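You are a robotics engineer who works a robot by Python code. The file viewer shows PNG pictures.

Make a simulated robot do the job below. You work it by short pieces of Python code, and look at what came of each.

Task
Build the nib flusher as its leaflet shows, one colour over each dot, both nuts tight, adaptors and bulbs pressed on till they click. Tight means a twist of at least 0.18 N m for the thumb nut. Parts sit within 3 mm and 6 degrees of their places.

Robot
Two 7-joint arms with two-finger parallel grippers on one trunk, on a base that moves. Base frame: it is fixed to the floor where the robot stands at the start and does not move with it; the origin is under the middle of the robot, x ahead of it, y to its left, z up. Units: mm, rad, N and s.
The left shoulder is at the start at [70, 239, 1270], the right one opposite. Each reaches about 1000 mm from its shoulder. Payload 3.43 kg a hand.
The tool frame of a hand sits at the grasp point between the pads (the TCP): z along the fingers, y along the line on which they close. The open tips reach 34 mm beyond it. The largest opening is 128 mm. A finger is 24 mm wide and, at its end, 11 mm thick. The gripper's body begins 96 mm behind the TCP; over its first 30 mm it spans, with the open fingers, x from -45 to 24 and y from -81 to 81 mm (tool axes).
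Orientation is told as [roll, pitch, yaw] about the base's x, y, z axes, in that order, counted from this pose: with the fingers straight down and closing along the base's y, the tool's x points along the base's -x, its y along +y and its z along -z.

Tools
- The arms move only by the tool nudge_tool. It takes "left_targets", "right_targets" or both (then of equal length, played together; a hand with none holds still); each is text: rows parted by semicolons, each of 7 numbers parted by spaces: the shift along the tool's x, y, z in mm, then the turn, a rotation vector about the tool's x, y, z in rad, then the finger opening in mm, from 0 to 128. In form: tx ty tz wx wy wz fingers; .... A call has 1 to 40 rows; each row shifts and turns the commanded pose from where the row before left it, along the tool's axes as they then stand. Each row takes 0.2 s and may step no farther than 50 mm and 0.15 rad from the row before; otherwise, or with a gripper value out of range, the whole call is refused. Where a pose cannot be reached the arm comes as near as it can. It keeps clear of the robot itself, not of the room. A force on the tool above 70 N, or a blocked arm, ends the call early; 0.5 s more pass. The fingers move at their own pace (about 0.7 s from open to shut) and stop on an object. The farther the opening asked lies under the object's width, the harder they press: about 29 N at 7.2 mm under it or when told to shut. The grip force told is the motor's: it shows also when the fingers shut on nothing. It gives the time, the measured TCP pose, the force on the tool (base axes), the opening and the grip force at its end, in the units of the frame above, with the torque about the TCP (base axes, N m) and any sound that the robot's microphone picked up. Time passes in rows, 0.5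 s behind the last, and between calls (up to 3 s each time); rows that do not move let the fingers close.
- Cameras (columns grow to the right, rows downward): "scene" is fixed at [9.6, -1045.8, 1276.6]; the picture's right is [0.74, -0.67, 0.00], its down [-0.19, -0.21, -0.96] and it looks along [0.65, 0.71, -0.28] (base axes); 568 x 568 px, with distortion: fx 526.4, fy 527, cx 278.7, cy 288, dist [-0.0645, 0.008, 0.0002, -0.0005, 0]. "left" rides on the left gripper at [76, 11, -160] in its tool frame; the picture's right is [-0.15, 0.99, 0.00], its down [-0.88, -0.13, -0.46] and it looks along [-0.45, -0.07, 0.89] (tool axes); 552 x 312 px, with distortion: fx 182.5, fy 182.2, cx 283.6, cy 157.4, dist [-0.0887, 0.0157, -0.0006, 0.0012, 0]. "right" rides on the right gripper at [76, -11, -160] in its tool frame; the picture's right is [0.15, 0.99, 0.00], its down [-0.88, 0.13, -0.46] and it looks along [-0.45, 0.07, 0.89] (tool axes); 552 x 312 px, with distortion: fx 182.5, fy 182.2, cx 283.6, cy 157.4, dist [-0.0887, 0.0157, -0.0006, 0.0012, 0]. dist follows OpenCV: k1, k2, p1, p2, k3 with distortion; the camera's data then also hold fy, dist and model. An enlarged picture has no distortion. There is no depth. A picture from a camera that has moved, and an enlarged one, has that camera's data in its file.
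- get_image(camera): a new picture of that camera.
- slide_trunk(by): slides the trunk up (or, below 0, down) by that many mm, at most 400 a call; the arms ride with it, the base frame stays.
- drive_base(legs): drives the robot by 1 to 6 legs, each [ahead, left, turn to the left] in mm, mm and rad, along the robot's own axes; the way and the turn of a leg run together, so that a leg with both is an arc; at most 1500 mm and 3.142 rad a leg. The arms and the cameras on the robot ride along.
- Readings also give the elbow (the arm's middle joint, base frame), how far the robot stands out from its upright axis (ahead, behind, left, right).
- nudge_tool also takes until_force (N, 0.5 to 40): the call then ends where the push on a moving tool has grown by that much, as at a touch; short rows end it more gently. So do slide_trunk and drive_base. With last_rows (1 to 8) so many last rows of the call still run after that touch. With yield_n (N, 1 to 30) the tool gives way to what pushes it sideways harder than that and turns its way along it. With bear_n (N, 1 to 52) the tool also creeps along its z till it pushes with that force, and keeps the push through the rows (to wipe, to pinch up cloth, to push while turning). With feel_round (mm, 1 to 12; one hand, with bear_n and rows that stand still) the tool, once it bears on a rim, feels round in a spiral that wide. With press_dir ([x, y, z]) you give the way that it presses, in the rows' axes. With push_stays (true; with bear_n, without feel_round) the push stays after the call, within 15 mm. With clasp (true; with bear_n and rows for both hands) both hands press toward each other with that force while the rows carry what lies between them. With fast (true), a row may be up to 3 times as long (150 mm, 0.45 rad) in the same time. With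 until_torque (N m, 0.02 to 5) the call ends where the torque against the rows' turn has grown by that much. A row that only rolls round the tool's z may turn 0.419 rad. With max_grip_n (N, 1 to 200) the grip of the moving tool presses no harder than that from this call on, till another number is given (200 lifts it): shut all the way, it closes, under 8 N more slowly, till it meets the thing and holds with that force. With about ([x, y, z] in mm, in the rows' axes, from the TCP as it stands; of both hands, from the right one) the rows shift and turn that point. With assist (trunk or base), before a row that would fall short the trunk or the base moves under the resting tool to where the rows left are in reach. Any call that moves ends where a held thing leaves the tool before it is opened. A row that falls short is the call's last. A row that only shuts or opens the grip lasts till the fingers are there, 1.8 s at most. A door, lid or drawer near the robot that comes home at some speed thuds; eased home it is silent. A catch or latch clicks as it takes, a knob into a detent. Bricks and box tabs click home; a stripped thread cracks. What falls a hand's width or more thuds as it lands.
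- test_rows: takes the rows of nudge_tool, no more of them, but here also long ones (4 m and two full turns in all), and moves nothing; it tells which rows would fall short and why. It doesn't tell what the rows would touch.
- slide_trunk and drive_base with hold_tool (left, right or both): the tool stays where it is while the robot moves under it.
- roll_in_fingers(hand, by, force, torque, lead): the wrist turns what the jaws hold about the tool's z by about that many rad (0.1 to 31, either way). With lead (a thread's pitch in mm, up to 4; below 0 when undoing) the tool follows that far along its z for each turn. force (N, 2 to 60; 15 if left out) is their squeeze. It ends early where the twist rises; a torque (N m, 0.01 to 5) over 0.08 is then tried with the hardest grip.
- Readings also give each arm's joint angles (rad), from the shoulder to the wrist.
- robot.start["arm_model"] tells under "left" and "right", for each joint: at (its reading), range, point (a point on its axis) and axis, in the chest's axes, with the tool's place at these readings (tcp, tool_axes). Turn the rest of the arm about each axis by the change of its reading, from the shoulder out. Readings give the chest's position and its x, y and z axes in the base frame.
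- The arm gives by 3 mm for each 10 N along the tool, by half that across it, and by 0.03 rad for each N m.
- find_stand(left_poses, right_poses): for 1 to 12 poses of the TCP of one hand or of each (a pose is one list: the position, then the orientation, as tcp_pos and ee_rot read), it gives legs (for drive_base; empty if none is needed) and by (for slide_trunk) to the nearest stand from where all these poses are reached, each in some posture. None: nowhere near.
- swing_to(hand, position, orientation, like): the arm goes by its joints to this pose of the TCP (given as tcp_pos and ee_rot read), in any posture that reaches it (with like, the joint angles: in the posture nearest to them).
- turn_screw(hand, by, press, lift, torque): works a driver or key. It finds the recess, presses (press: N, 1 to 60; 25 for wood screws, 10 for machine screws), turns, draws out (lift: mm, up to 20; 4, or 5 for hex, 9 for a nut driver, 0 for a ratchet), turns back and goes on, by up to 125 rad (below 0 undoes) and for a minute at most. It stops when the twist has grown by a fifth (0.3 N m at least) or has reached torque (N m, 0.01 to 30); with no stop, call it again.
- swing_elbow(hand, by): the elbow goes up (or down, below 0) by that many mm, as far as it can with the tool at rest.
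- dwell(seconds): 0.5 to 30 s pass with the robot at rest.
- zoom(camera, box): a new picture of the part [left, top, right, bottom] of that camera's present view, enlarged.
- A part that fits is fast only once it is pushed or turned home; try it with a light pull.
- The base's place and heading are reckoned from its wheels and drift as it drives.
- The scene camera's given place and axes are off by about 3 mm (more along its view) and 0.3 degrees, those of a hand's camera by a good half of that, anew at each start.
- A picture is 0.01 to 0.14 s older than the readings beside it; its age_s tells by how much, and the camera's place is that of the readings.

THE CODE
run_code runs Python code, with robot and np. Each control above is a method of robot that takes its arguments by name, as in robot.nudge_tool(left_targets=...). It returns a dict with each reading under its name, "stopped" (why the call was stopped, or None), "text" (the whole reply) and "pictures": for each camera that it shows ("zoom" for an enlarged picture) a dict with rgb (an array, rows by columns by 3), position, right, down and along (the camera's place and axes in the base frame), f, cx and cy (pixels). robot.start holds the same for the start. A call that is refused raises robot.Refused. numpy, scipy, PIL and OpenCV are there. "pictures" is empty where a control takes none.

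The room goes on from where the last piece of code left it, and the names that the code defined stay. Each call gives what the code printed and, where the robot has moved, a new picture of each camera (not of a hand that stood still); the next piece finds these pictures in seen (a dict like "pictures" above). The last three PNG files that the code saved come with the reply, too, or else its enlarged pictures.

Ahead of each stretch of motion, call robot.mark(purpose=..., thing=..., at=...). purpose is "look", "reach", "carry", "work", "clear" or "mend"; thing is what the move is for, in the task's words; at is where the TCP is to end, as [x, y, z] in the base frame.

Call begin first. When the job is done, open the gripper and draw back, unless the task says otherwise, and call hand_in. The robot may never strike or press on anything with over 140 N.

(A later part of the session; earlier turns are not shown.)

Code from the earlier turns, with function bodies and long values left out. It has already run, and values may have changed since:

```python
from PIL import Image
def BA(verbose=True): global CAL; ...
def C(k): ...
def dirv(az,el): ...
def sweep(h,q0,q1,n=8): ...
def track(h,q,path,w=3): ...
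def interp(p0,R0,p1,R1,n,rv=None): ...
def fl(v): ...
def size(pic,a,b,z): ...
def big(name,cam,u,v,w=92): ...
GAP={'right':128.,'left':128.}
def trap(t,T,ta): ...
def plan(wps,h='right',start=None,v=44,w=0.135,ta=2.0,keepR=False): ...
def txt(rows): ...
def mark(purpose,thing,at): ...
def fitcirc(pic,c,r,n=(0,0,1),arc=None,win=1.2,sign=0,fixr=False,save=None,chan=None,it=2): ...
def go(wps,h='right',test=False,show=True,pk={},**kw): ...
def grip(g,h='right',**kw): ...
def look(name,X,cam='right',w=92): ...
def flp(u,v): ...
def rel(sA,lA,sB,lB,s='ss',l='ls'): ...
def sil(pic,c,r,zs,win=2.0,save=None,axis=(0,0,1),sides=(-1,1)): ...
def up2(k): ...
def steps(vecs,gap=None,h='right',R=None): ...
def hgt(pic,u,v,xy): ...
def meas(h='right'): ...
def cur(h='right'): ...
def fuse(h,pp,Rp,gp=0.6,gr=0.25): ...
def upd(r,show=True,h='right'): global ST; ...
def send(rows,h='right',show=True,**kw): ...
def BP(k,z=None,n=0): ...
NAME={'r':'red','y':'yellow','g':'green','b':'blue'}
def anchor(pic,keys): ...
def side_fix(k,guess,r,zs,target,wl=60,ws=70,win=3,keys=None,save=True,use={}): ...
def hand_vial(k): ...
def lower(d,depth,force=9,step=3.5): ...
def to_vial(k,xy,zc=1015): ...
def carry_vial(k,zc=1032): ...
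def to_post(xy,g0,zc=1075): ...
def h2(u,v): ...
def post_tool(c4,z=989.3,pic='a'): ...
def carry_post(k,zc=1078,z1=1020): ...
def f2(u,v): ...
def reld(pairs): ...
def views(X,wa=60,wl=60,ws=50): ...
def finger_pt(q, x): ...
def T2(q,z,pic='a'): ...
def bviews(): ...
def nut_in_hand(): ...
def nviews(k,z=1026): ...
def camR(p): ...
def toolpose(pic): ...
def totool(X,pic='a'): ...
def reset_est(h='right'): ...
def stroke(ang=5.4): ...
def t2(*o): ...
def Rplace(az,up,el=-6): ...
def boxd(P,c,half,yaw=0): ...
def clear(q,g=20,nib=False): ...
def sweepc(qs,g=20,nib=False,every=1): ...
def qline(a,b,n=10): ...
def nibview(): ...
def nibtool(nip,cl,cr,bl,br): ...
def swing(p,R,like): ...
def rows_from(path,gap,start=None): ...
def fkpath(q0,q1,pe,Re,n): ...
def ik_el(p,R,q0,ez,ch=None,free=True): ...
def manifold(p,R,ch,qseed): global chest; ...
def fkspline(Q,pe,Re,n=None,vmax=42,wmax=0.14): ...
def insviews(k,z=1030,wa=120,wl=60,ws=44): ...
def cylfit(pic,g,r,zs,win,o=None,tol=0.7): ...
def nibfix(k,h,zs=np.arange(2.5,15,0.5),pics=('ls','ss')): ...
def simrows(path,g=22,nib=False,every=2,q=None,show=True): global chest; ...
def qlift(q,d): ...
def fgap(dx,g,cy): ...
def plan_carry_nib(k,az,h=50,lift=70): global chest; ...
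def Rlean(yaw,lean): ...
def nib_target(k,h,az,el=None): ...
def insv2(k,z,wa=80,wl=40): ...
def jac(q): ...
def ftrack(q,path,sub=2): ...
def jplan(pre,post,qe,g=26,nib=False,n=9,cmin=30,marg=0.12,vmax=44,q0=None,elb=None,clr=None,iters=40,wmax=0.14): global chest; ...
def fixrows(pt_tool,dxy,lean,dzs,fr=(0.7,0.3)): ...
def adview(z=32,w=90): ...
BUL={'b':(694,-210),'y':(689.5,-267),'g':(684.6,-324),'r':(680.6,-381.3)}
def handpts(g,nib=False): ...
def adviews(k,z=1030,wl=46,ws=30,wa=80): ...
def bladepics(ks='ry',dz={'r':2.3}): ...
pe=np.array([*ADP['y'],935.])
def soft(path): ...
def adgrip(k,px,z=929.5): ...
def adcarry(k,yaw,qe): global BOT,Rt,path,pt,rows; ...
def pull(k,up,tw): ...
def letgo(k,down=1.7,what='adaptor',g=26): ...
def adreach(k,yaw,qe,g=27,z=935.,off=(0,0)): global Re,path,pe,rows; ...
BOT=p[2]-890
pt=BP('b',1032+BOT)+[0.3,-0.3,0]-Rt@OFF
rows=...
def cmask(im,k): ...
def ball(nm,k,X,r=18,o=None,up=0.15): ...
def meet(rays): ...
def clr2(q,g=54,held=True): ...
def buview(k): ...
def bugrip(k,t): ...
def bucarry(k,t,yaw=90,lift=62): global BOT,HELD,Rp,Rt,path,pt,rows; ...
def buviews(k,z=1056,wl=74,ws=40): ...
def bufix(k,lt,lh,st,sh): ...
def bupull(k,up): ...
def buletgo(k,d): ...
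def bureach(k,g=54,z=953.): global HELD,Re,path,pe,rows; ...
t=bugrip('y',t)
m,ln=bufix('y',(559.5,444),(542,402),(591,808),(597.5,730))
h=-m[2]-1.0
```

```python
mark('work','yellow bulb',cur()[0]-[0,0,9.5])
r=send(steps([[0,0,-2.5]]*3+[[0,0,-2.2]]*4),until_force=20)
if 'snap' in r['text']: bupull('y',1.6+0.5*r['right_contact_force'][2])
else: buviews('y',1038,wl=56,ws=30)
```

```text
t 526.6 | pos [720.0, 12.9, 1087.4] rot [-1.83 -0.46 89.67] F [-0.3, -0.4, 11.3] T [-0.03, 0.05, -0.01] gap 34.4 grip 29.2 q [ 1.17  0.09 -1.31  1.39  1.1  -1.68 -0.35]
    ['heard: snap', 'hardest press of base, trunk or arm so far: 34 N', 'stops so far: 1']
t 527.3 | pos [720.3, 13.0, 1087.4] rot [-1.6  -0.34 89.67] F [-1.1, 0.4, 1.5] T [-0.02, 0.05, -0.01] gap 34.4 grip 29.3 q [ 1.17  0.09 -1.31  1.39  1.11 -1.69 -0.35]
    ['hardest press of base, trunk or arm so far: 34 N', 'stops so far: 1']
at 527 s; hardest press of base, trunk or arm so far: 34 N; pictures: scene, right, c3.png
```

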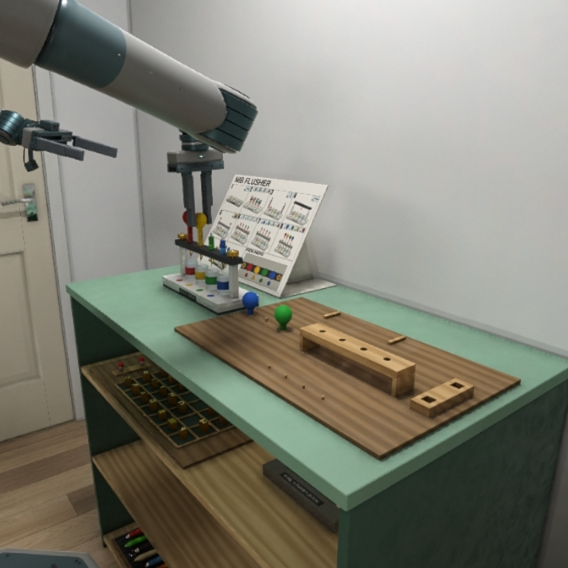

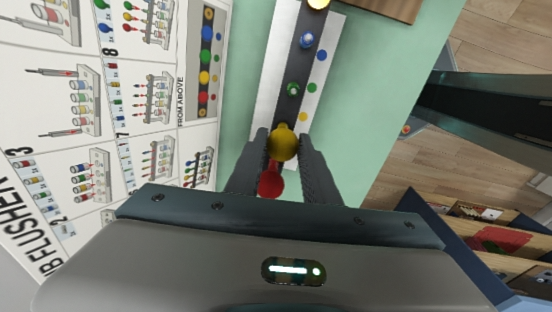

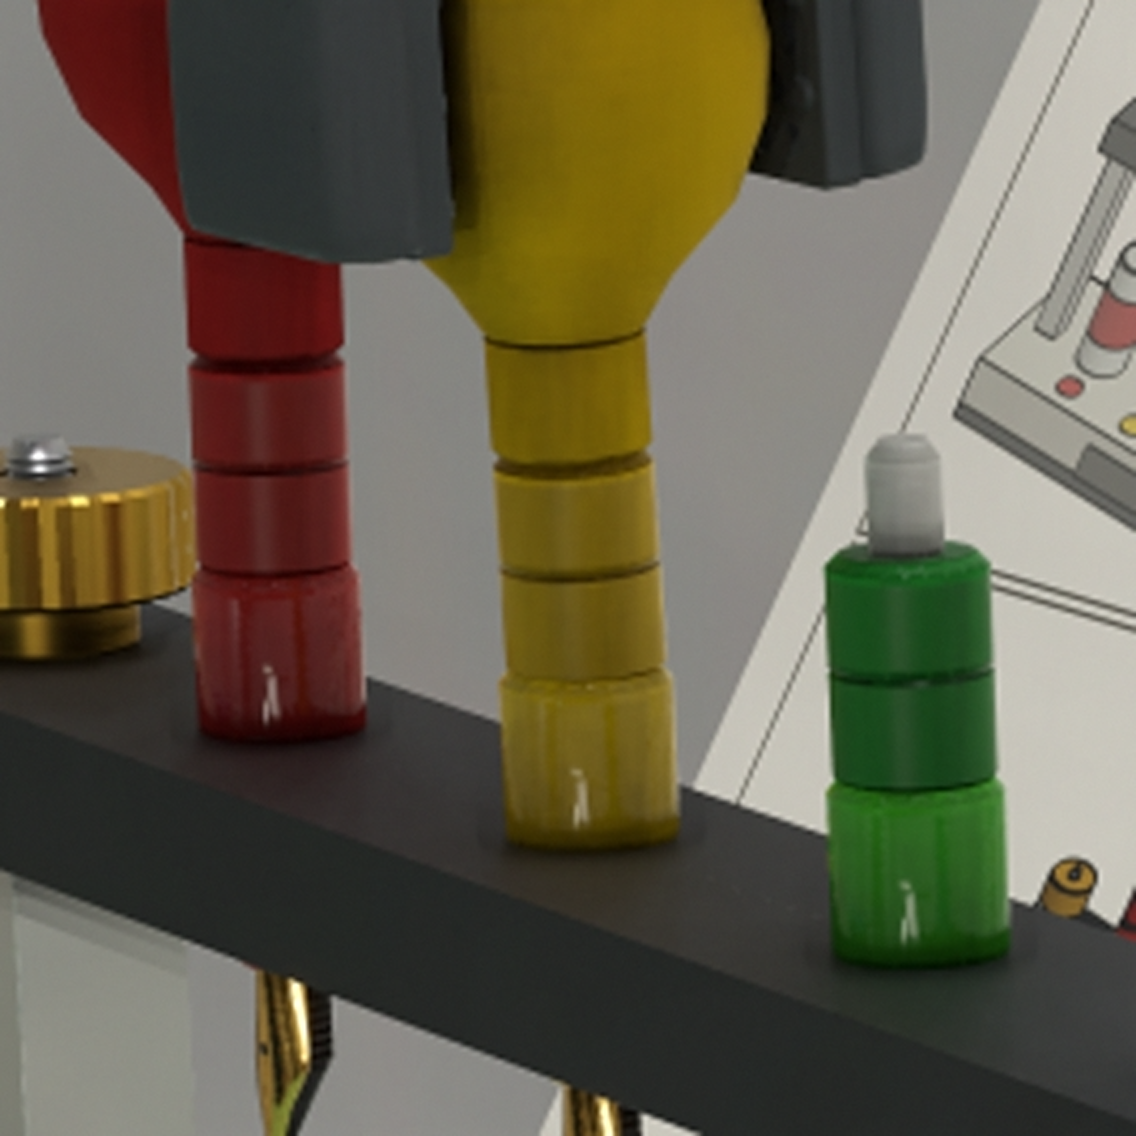

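```python
g=GAP['right']; send(steps([[0,0,2.4]])); reset_est(); GAP['right']=g
look('ss',BP('y',1025),'scene',32); Image.fromarray(up2('ss')).save('c3.png')
```

```text
t 527.8 | pos [719.4, 12.5, 1089.6] rot [-1.6  -0.34 89.67] F [0.0, 0.8, -0.1] T [0.01, 0.05, 0.03] gap 34.4 grip 28.8 q [ 1.17  0.09 -1.31  1.39  1.11 -1.69 -0.35]
    ['hardest press of base, trunk or arm so far: 34 N', 'stops so far: 1']
at 528 s; hardest press of base, trunk or arm so far: 34 N; pictures: scene, c3.png
```

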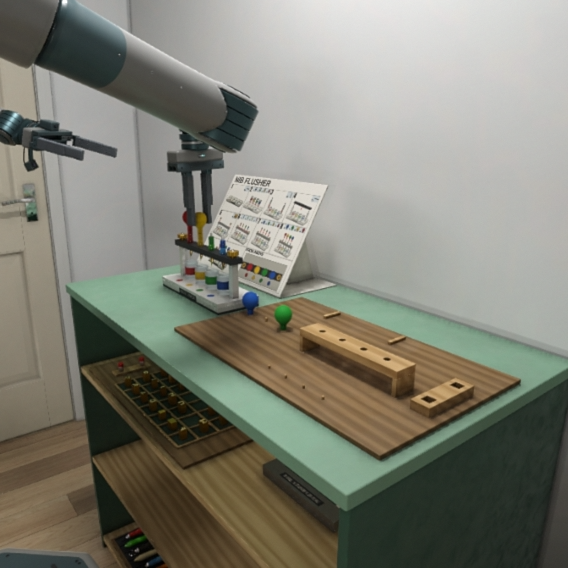

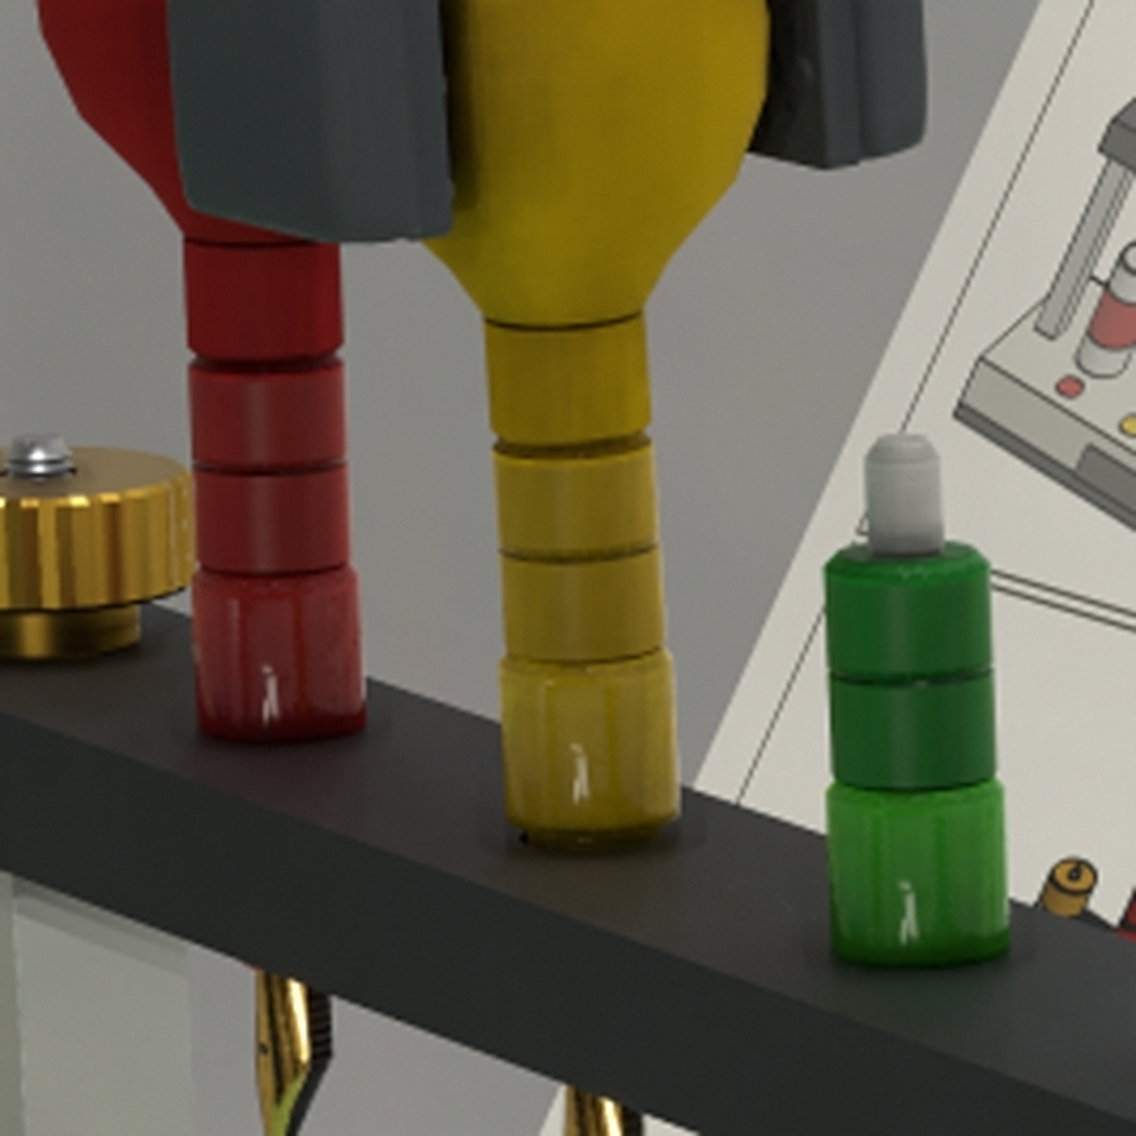

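```python
buletgo('y',[0.3,0,-1.9])
bureach('g')
```

```text
t 528.7 | pos [720.9, 13.1, 1088.4] rot [-1.55 -0.17 89.67] F [1.4, 0.3, -0.1] T [-0.01, 0.0, -0.01] gap 53.9 grip 0.0 q [ 1.17  0.08 -1.31  1.38  1.11 -1.69 -0.35]
    ['hardest press of base, trunk or arm so far: 34 N', 'stops so far: 1']
cost 0.21 rows 13 margin 0.26
[ 720.   11. 1097.] zax [ 0.03  0.01 -1.  ] q [ 1.18  0.09 -1.3   1.4   1.12 -1.7  -0.35] elb 1302 clear 1 24
[ 719.   -6. 1118.] zax [ 0.03  0.01 -1.  ] q [ 1.2   0.13 -1.28  1.45  1.15 -1.74 -0.34] elb 1310 clear 1 45
[ 718.  -46. 1118.] zax [ 0.02  0.   -1.  ] q [ 1.19  0.22 -1.27  1.52  1.17 -1.74 -0.37] elb 1309 clear 1 45
[ 716.  -87. 1115.] zax [ 0.01  0.   -1.  ] q [ 1.18  0.3  -1.26  1.58  1.19 -1.75 -0.41] elb 1307 clear 1 42
[ 713. -127. 1109.] zax [-0.   -0.01 -1.  ] q [ 1.17  0.38 -1.25  1.63  1.2  -1.74 -0.44] elb 1304 clear 1 36
[ 708. -166. 1099.] zax [-0.01 -0.01 -1.  ] q [ 1.15  0.46 -1.25  1.67  1.2  -1.73 -0.48] elb 1302 clear 1 27
[ 704. -204. 1084.] zax [-0.02 -0.01 -1.  ] q [ 1.12  0.54 -1.25  1.69  1.2  -1.71 -0.51] elb 1297 clear 1 39
[ 700. -239. 1065.] zax [-0.02 -0.01 -1.  ] q [ 1.08  0.61 -1.24  1.71  1.19 -1.67 -0.54] elb 1291 clear 1 70
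[ 694. -274. 1044.] zax [-0.02 -0.01 -1.  ] q [ 1.04  0.67 -1.24  1.71  1.17 -1.62 -0.57] elb 1286 clear 2 71
[ 688. -308. 1022.] zax [-0.01 -0.   -1.  ] q [ 1.    0.74 -1.24  1.71  1.16 -1.56 -0.6 ] elb 1282 clear 2 49
[ 685. -325.  990.] zax [ 0.  0. -1.] q [ 0.95  0.76 -1.25  1.68  1.12 -1.49 -0.63] elb 1271 clear 2 17
[ 685. -323.  962.] zax [-0. -0. -1.] q [ 0.92  0.74 -1.27  1.64  1.09 -1.45 -0.65] elb 1259 clear 2 -11
[ 685. -323.  953.] zax [-0.  0. -1.] q [ 0.91  0.73 -1.27  1.62  1.08 -1.43 -0.65] elb 1255 clear 2 -18
15 every row is in reach
at 529 s; hardest press of base, trunk or arm so far: 34 N; pictures: scene, right, c3.png
```

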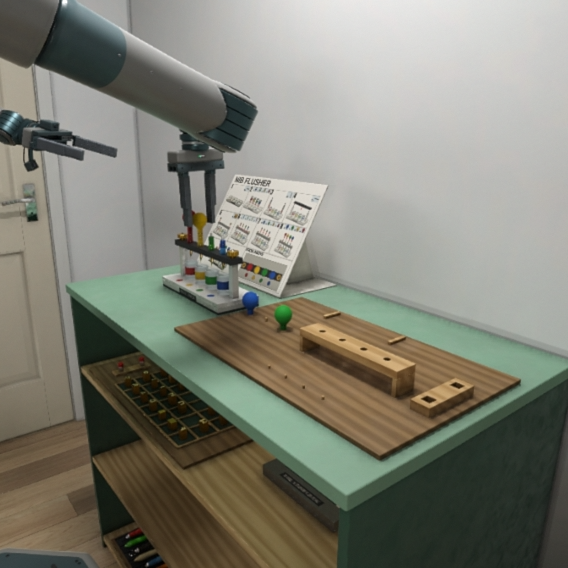

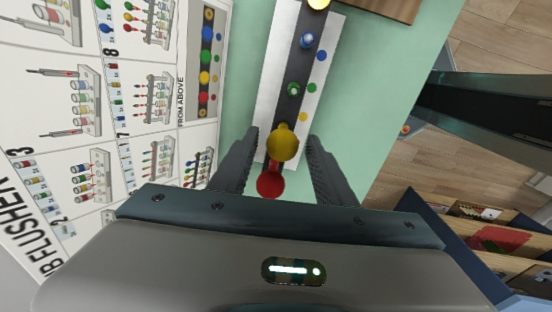

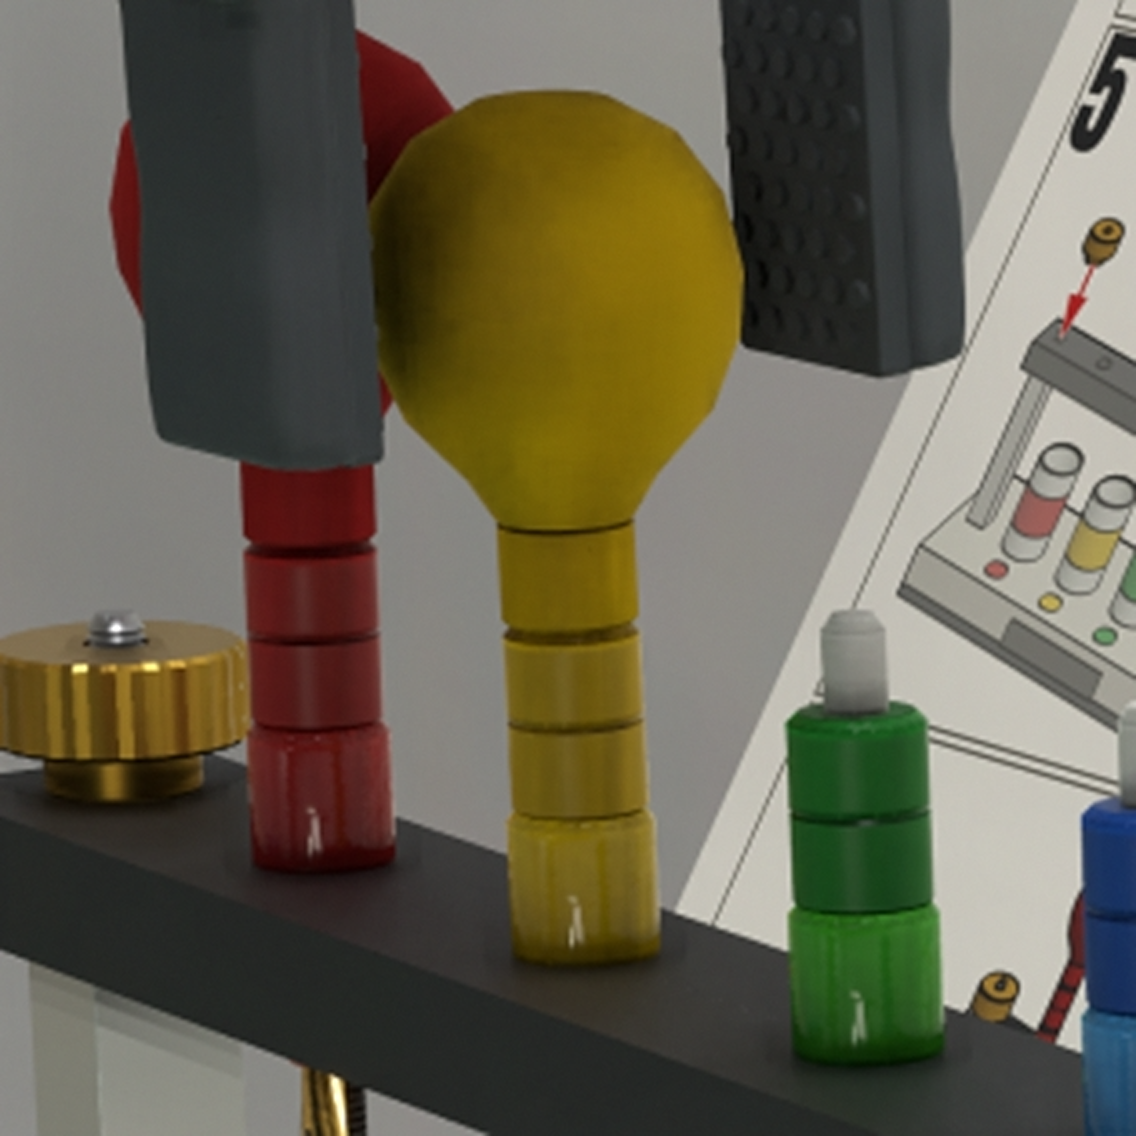

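```python
mark('reach','green bulb',pe)
send(rows)
print(cur()[0]-pe)
t=buview('g')
```

```text
t 532.0 | pos [681.7, -324.0, 954.4] rot [-0.11  0.06 85.77] F [0.4, 0.8, -0.4] T [-0.01, 0.01, -0.01] gap 53.9 grip 0.1 q [ 0.91  0.74 -1.28  1.63  1.08 -1.43 -0.64]
    ['hardest press of base, trunk or arm so far: 34 N', 'stops so far: 1']
[-2.38 -0.63  0.98]
bulb in tool [-0.14 -3.67 31.66] r 17.432334825047697 (np.int64(349), np.float64(0.20970874503075917))
at 532 s; hardest press of base, trunk or arm so far: 34 N; pictures: scene, right, c1.png
```

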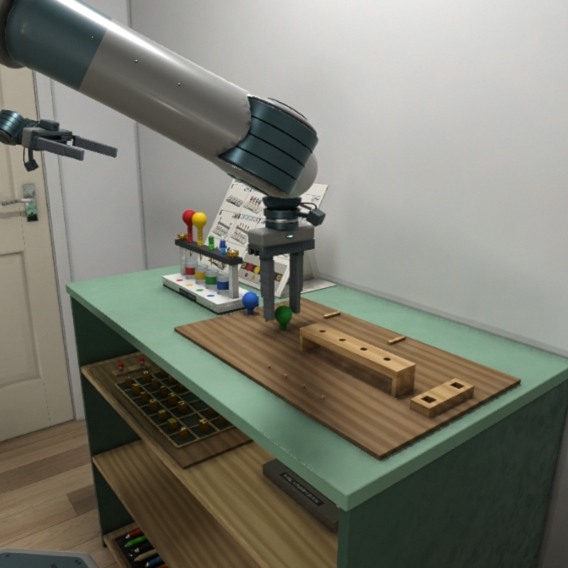

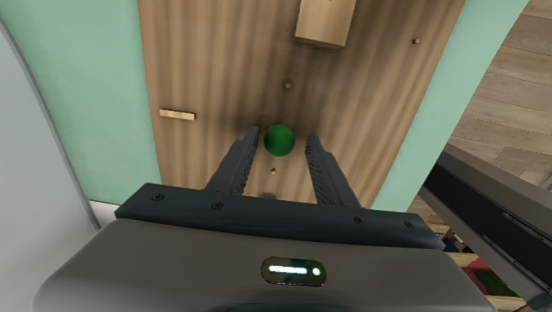

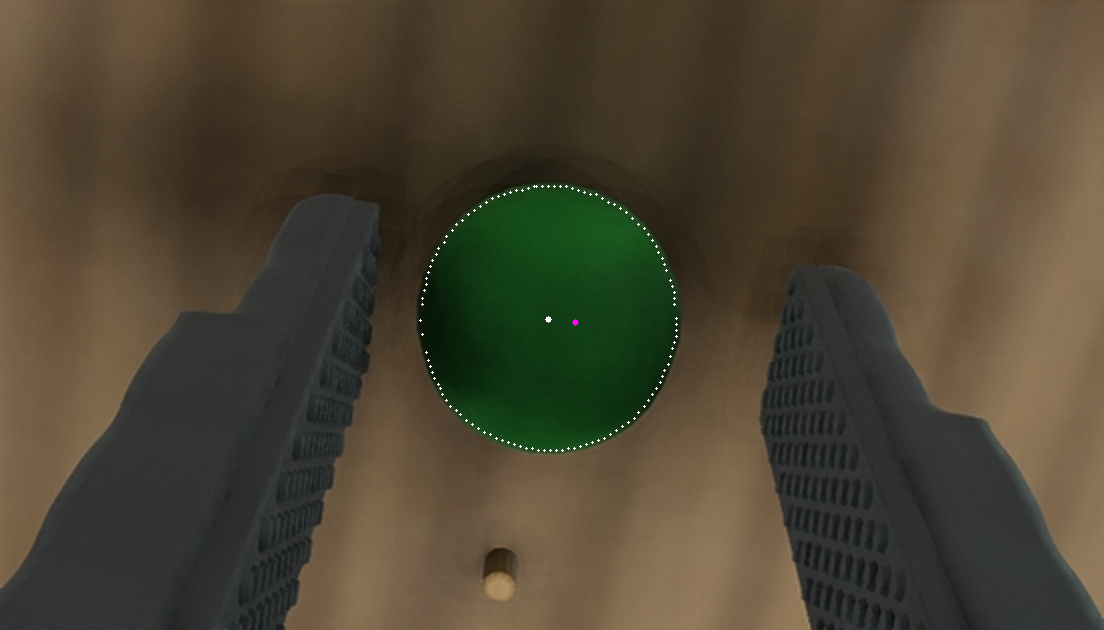

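```python
def bucentre(k,t,f=0.85):
    dz=t[2]-22
    mark('reach',NAME[k]+' bulb',cur()[0]+cur()[1]@[t[0],t[1],dz])
    send([[t[0]*.6,t[1]*.7*f,dz*.5,0,0,0,52],[t[0]*.3,t[1]*.3*f,dz*.5,0,0,0,45]])
    t=buview(k)
    if abs(t[1])<1.5:
        send([[0,t[1] if abs(t[1])>0.35 else 0,0,0,0,0,41],[0,0,0,0,0,0,20]])
        look('ss',[*BUL[k],915],'scene',50); Image.fromarray(up2('ss')[150:1000]).save('c2.png')
        t=buview(k)
    return t
t=bucentre('g',t)
if GAP['right']==20: bucarry('g',t)
```

```text
t 532.9 | pos [685.7, -323.0, 944.5] rot [ 0.    0.17 85.77] F [0.5, -0.2, 0.2] T [0.01, 0.01, 0.0] gap 45.0 grip 0.0 q [ 0.91  0.72 -1.28  1.6   1.07 -1.41 -0.65]
    ['hardest press of base, trunk or arm so far: 34 N', 'stops so far: 1']
bulb in tool [-0.02  0.03 22.35] r 17.528027033334755 (np.int64(352), np.float64(0.1856473223917782))
t 533.9 | pos [685.7, -322.6, 944.7] rot [-0.29 -0.11 85.66] F [0.4, -1.1, -0.5] T [-0.02, -0.01, 0.01] gap 34.4 grip 28.5 q [ 0.9   0.73 -1.28  1.6   1.07 -1.41 -0.65]
    ['hardest press of base, trunk or arm so far: 34 N', 'stops so far: 1']
bulb in tool [-0.21  0.24 22.88] r 17.71533695138488 (np.int64(322), np.float64(0.15458686392047982))
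cost 0.18 rows 12 margin 0.21
[ 686. -323.  954.] zax [ 0. -0. -1.] q [ 0.91  0.73 -1.28  1.62  1.08 -1.42 -0.65] elb 1256 clear 2 -14
[ 686. -324.  983.] zax [ 0.  0. -1.] q [ 0.95  0.75 -1.26  1.67  1.11 -1.47 -0.63] elb 1269 clear 2 -11
[ 688. -313. 1020.] zax [-0.01 -0.01 -1.  ] q [ 1.    0.74 -1.25  1.71  1.15 -1.55 -0.6 ] elb 1283 clear 2 26
[ 695. -282. 1048.] zax [-0.02 -0.03 -1.  ] q [ 1.05  0.68 -1.25  1.71  1.17 -1.63 -0.56] elb 1291 clear 2 54
[ 701. -250. 1074.] zax [-0.02 -0.04 -1.  ] q [ 1.1   0.61 -1.25  1.7   1.19 -1.7  -0.52] elb 1299 clear 1 77
[ 706. -215. 1098.] zax [-0.02 -0.06 -1.  ] q [ 1.15  0.54 -1.26  1.69  1.2  -1.75 -0.49] elb 1308 clear 1 54
[ 710. -178. 1117.] zax [-0.01 -0.08 -1.  ] q [ 1.19  0.46 -1.27  1.67  1.21 -1.79 -0.45] elb 1316 clear 1 29
[ 713. -137. 1127.] zax [-0.   -0.05 -1.  ] q [ 1.2   0.38 -1.26  1.63  1.21 -1.79 -0.42] elb 1318 clear 1 33
[ 715.  -96. 1132.] zax [ 0.   -0.02 -1.  ] q [ 1.21  0.3  -1.26  1.59  1.21 -1.78 -0.39] elb 1318 clear 1 37
[ 716.  -54. 1135.] zax [ 0. -0. -1.] q [ 1.22  0.22 -1.25  1.53  1.2  -1.78 -0.35] elb 1318 clear 1 41
[ 717.  -40. 1114.] zax [ 0. -0. -1.] q [ 1.19  0.2  -1.27  1.49  1.17 -1.74 -0.35] elb 1308 clear 1 20
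[ 717.  -41. 1105.] zax [ 0. -0. -1.] q [ 1.18  0.2  -1.28  1.49  1.16 -1.73 -0.36] elb 1303 clear 1 11
14 every row is in reach
at 534 s; hardest press of base, trunk or arm so far: 34 N; pictures: scene, right, c2.png, c1.png
```

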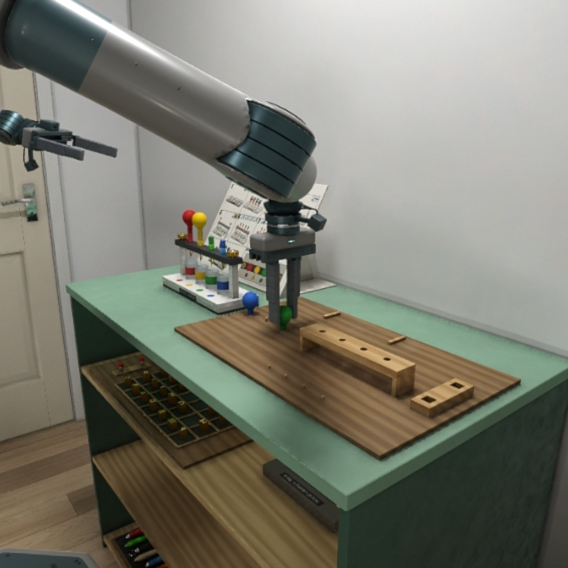

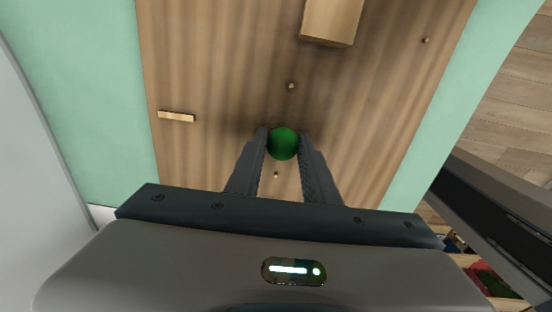

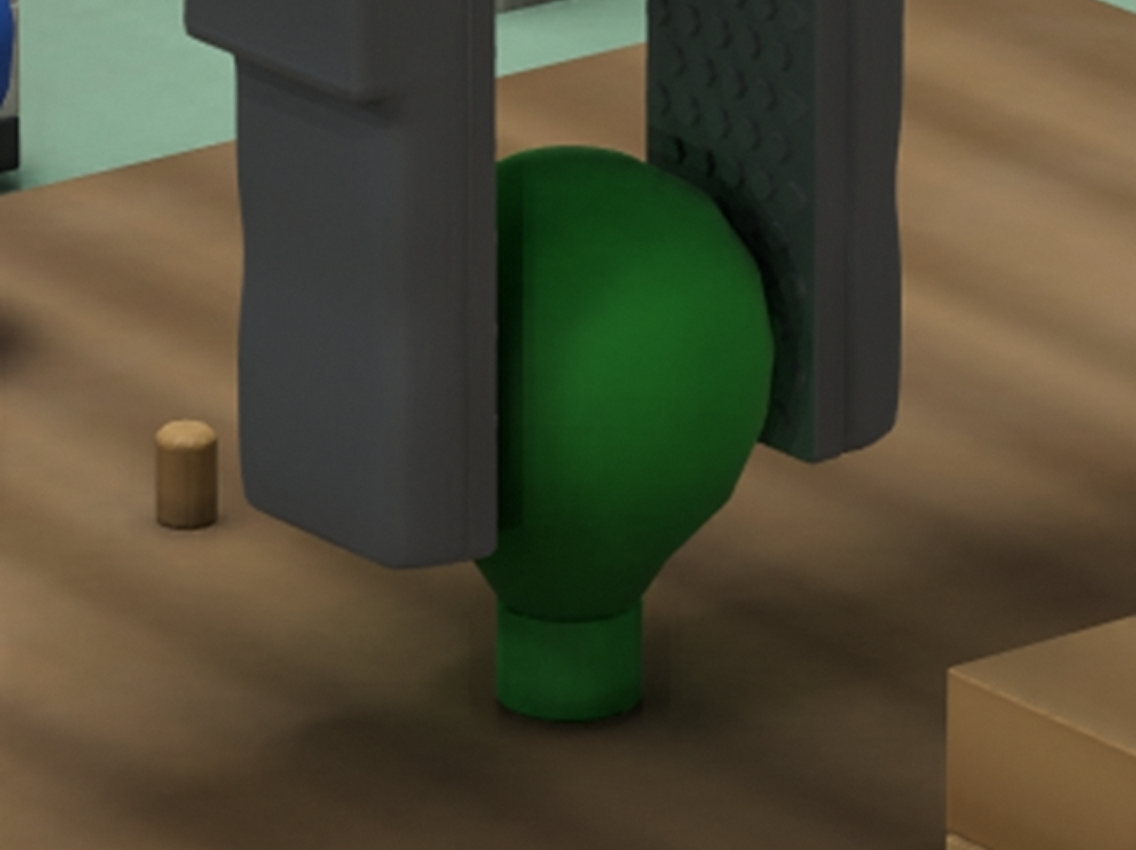

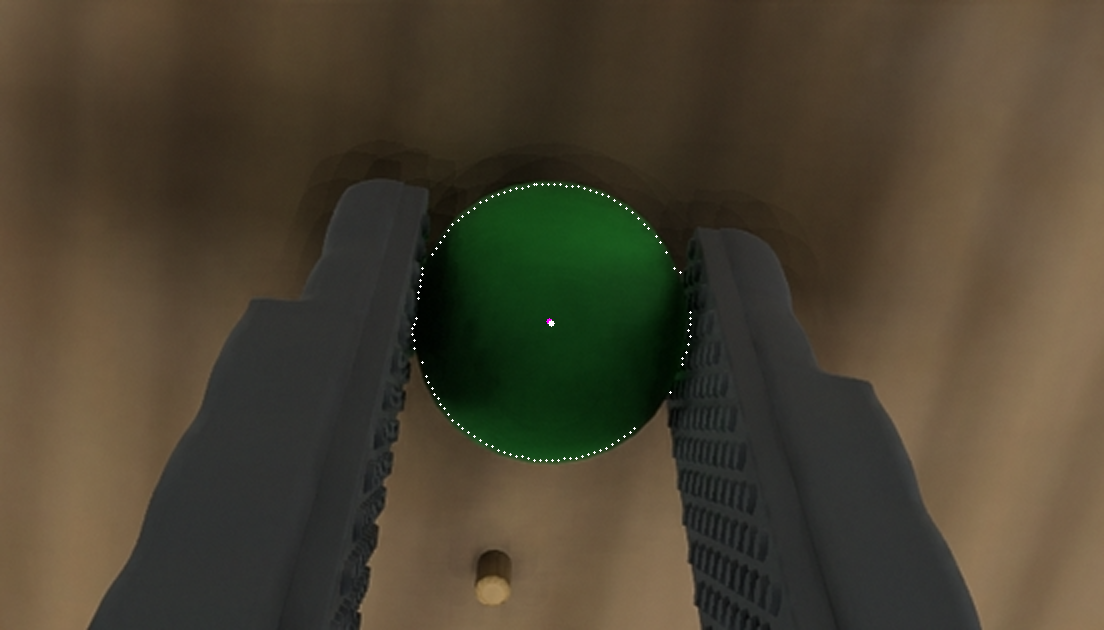

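```python
mark('carry','green bulb',pt-[0,0,16])
send(rows)
print(cur()[0]-pt)
buviews('g',1064,wl=70)
```

```text
t 537.3 | pos [717.2, -40.1, 1102.7] rot [-0.23 -0.11 89.15] F [-0.2, -1.0, -0.1] T [0.0, 0.05, -0.02] gap 34.4 grip 28.6 q [ 1.22  0.21 -1.34  1.5   1.2  -1.69 -0.33]
    ['hardest press of base, trunk or arm so far: 34 N', 'stops so far: 1']
[ 0.49  0.32 -1.3 ]
at 537 s; hardest press of base, trunk or arm so far: 34 N; pictures: scene, right, c2.png, c3.png
```

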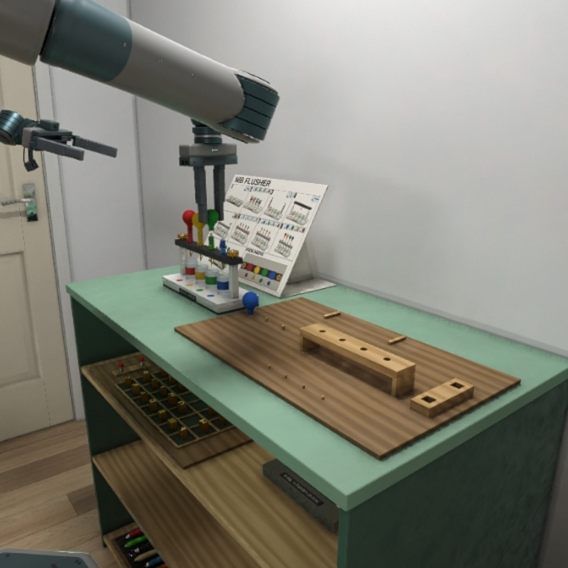

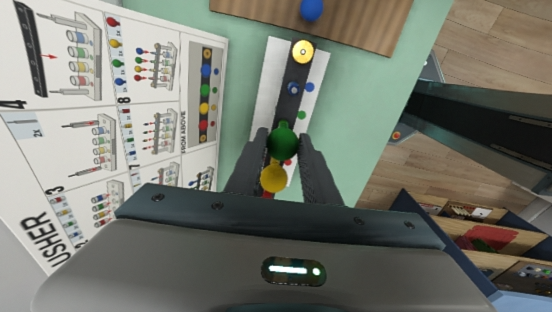

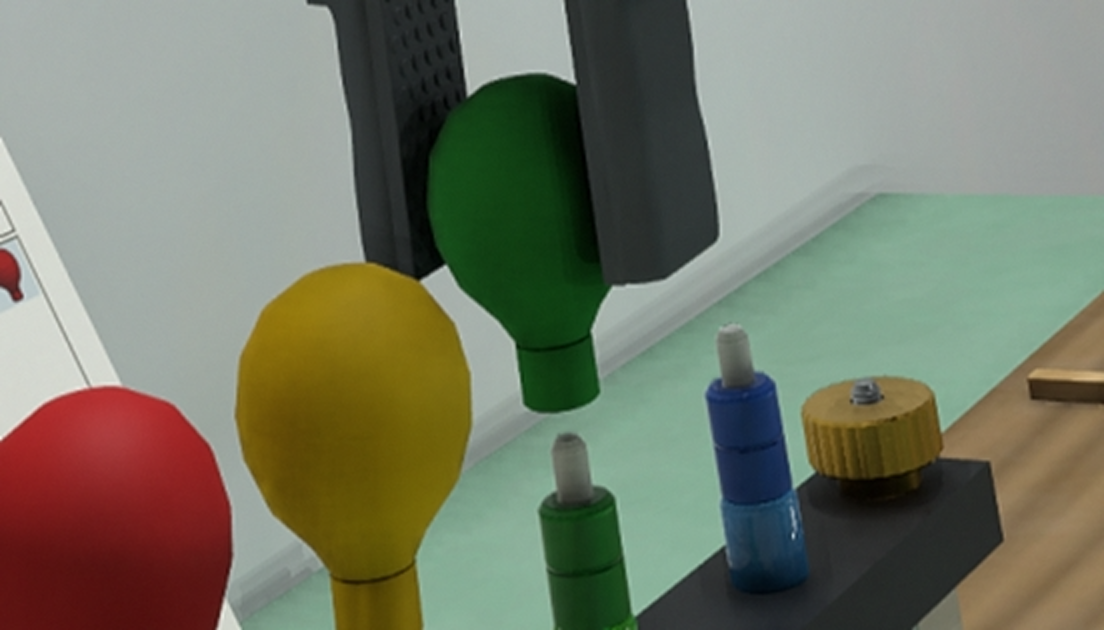

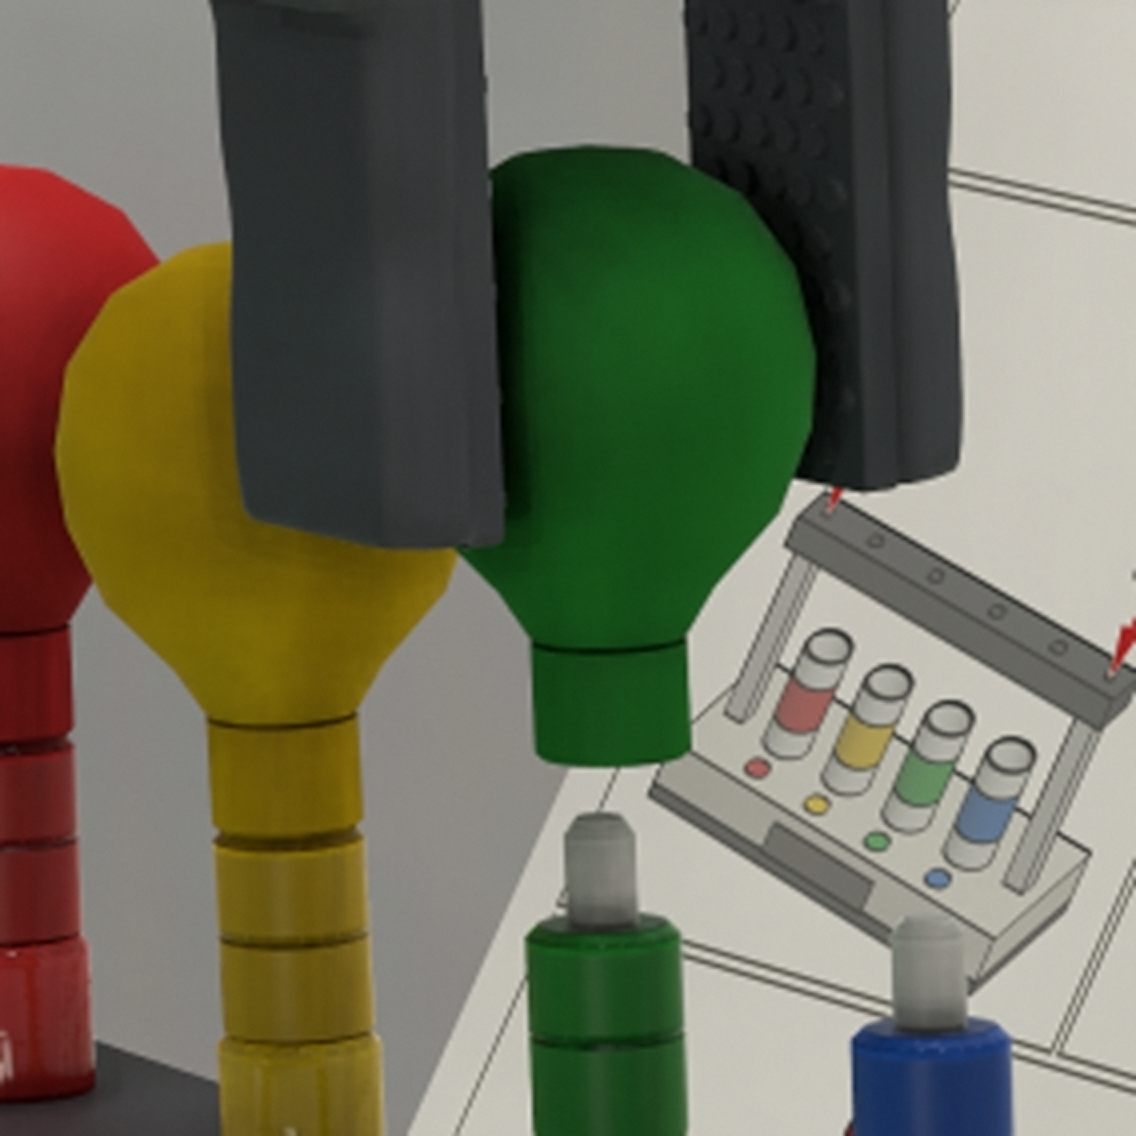

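```python
m,ln=bufix('g',(568,437),(561.5,399),(599.5,818),(614,753))
h=-m[2]-1.0
if np.linalg.norm(ln)<np.radians(4) and np.linalg.norm(m[:2])<4:
    send(fixrows(np.array([0,0,BOT]),m[:2],ln*0.7 if np.linalg.norm(ln)>np.radians(1.3) else ln*0,[h*.35,h*.4,h*.25]),until_force=3)
    buviews('g',1043,wl=42,ws=26)
```

```text
target [ 717.22  -40.68 1043.31] [0.4, 0.4] held [ 718.12  -41.81 1048.75] [0.1, 0.1] move [-0.9   1.14 -5.44]
ls middle off -0.73 height 31.4 r 18.34 (np.int64(148), np.float64(0.34287176396293456))
ss middle off 0.94 height 32.4 r 17.42 (np.int64(246), np.float64(0.21720094429183198))
lean [ 1.73 -0.42]
t 538.1 | pos [716.4, -39.9, 1099.9] rot [-1.32  0.4  89.09] F [-1.0, -0.6, -0.1] T [0.02, 0.0, 0.02] gap 34.4 grip 28.7 q [ 1.22  0.21 -1.35  1.51  1.18 -1.68 -0.32]
    ['hardest press of base, trunk or arm so far: 34 N', 'stops so far: 1']
at 538 s; hardest press of base, trunk or arm so far: 34 N; pictures: scene, right, c2.png, c3.png
```

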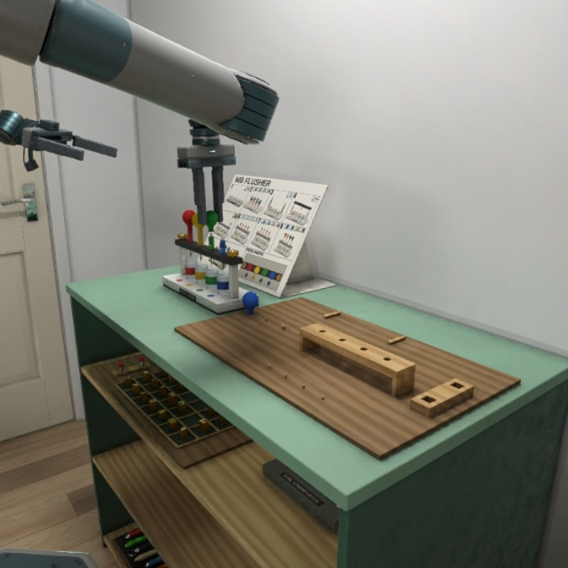

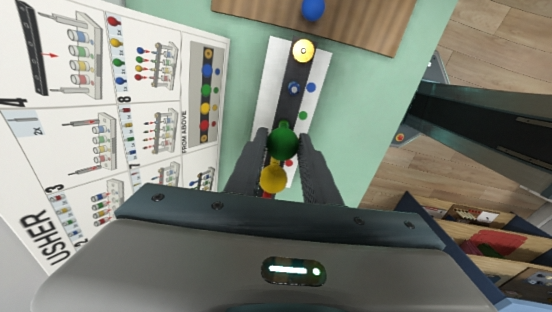

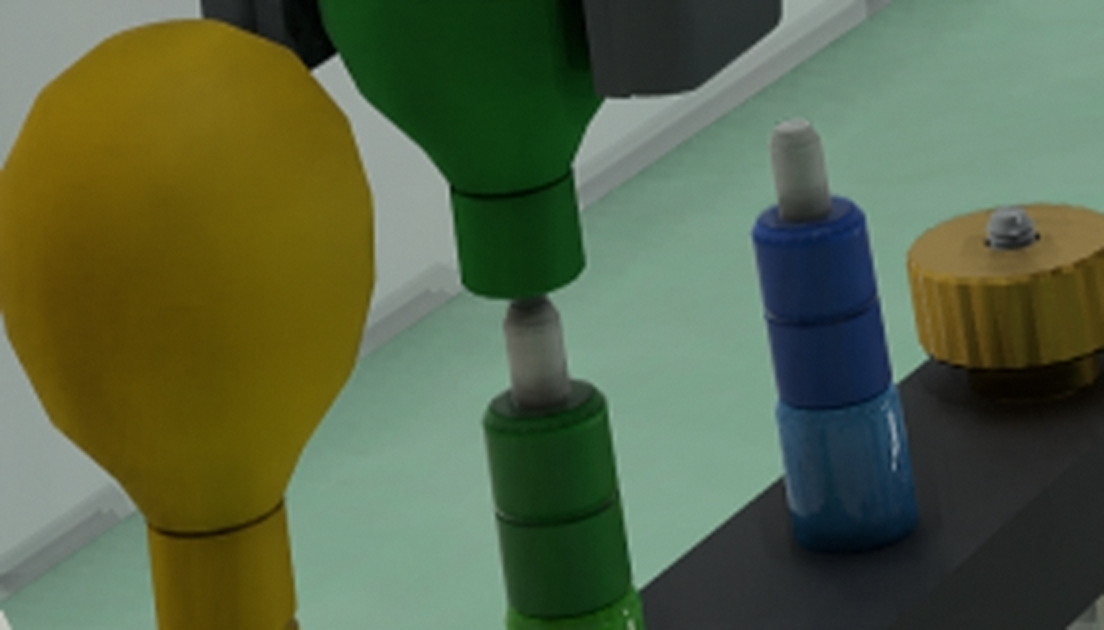

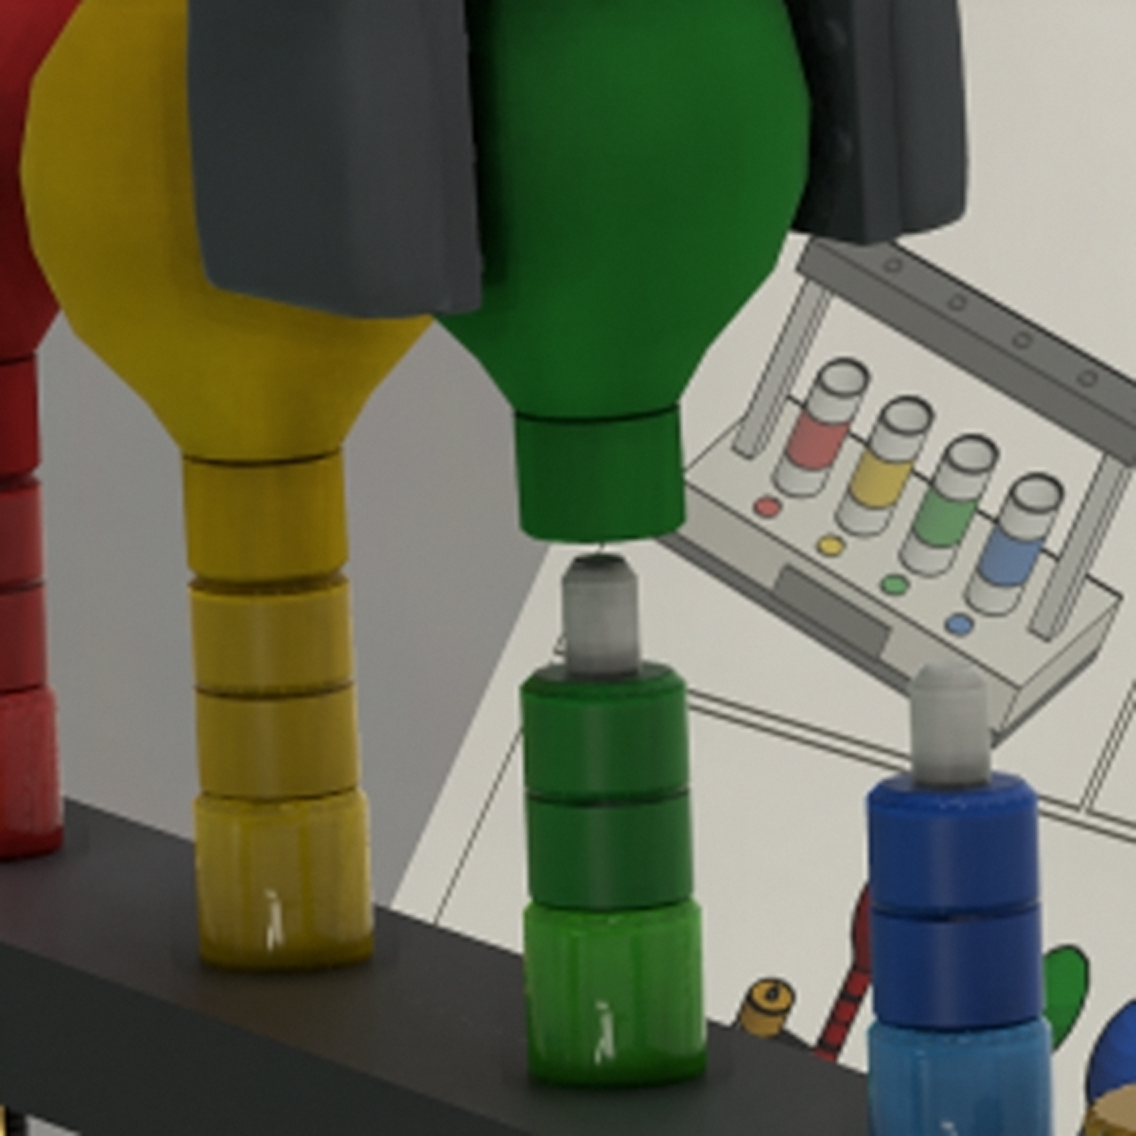

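```python
m=reld([('ls',(531,302),(523.5,277)),('ss',(599.5,559),(603.5,527))])
mark('work','green bulb',cur()[0]-[0,0,11.3])
r=send(steps([[m[0]*.8,m[1]*.8,-1.5]]+[[0,0,-2.5]]*3+[[0,0,-2.3]]*4),until_force=20)
if 'snap' in r['text']: bupull('g',4.2+0.42*r['right_contact_force'][2])
else: buviews('g',1038,wl=56,ws=30)
```

```text
target [ 717.28  -40.45 1043.39] [0.4, 0.4] held [ 717.76  -40.43 1045.79] [0.1, 0.1] move [-0.48 -0.01 -2.4 ]
t 540.1 | pos [715.4, -38.3, 1088.4] rot [-1.43  0.23 89.27] F [-2.3, -1.1, 14.8] T [-0.06, 0.13, 0.01] gap 34.4 grip 29.6 q [ 1.2   0.2  -1.35  1.49  1.17 -1.67 -0.33]
    ['heard: snap', 'hardest press of base, trunk or arm so far: 34 N', 'stops so far: 1']
t 541.1 | pos [714.9, -38.8, 1091.6] rot [-1.43  0.29 89.04] F [-0.6, 0.3, 0.2] T [0.05, -0.01, 0.02] gap 34.4 grip 28.7 q [ 1.21  0.21 -1.36  1.5   1.18 -1.66 -0.32]
    ['hardest press of base, trunk or arm so far: 34 N', 'stops so far: 1']
at 541 s; hardest press of base, trunk or arm so far: 34 N; pictures: scene, right, c3.png
```

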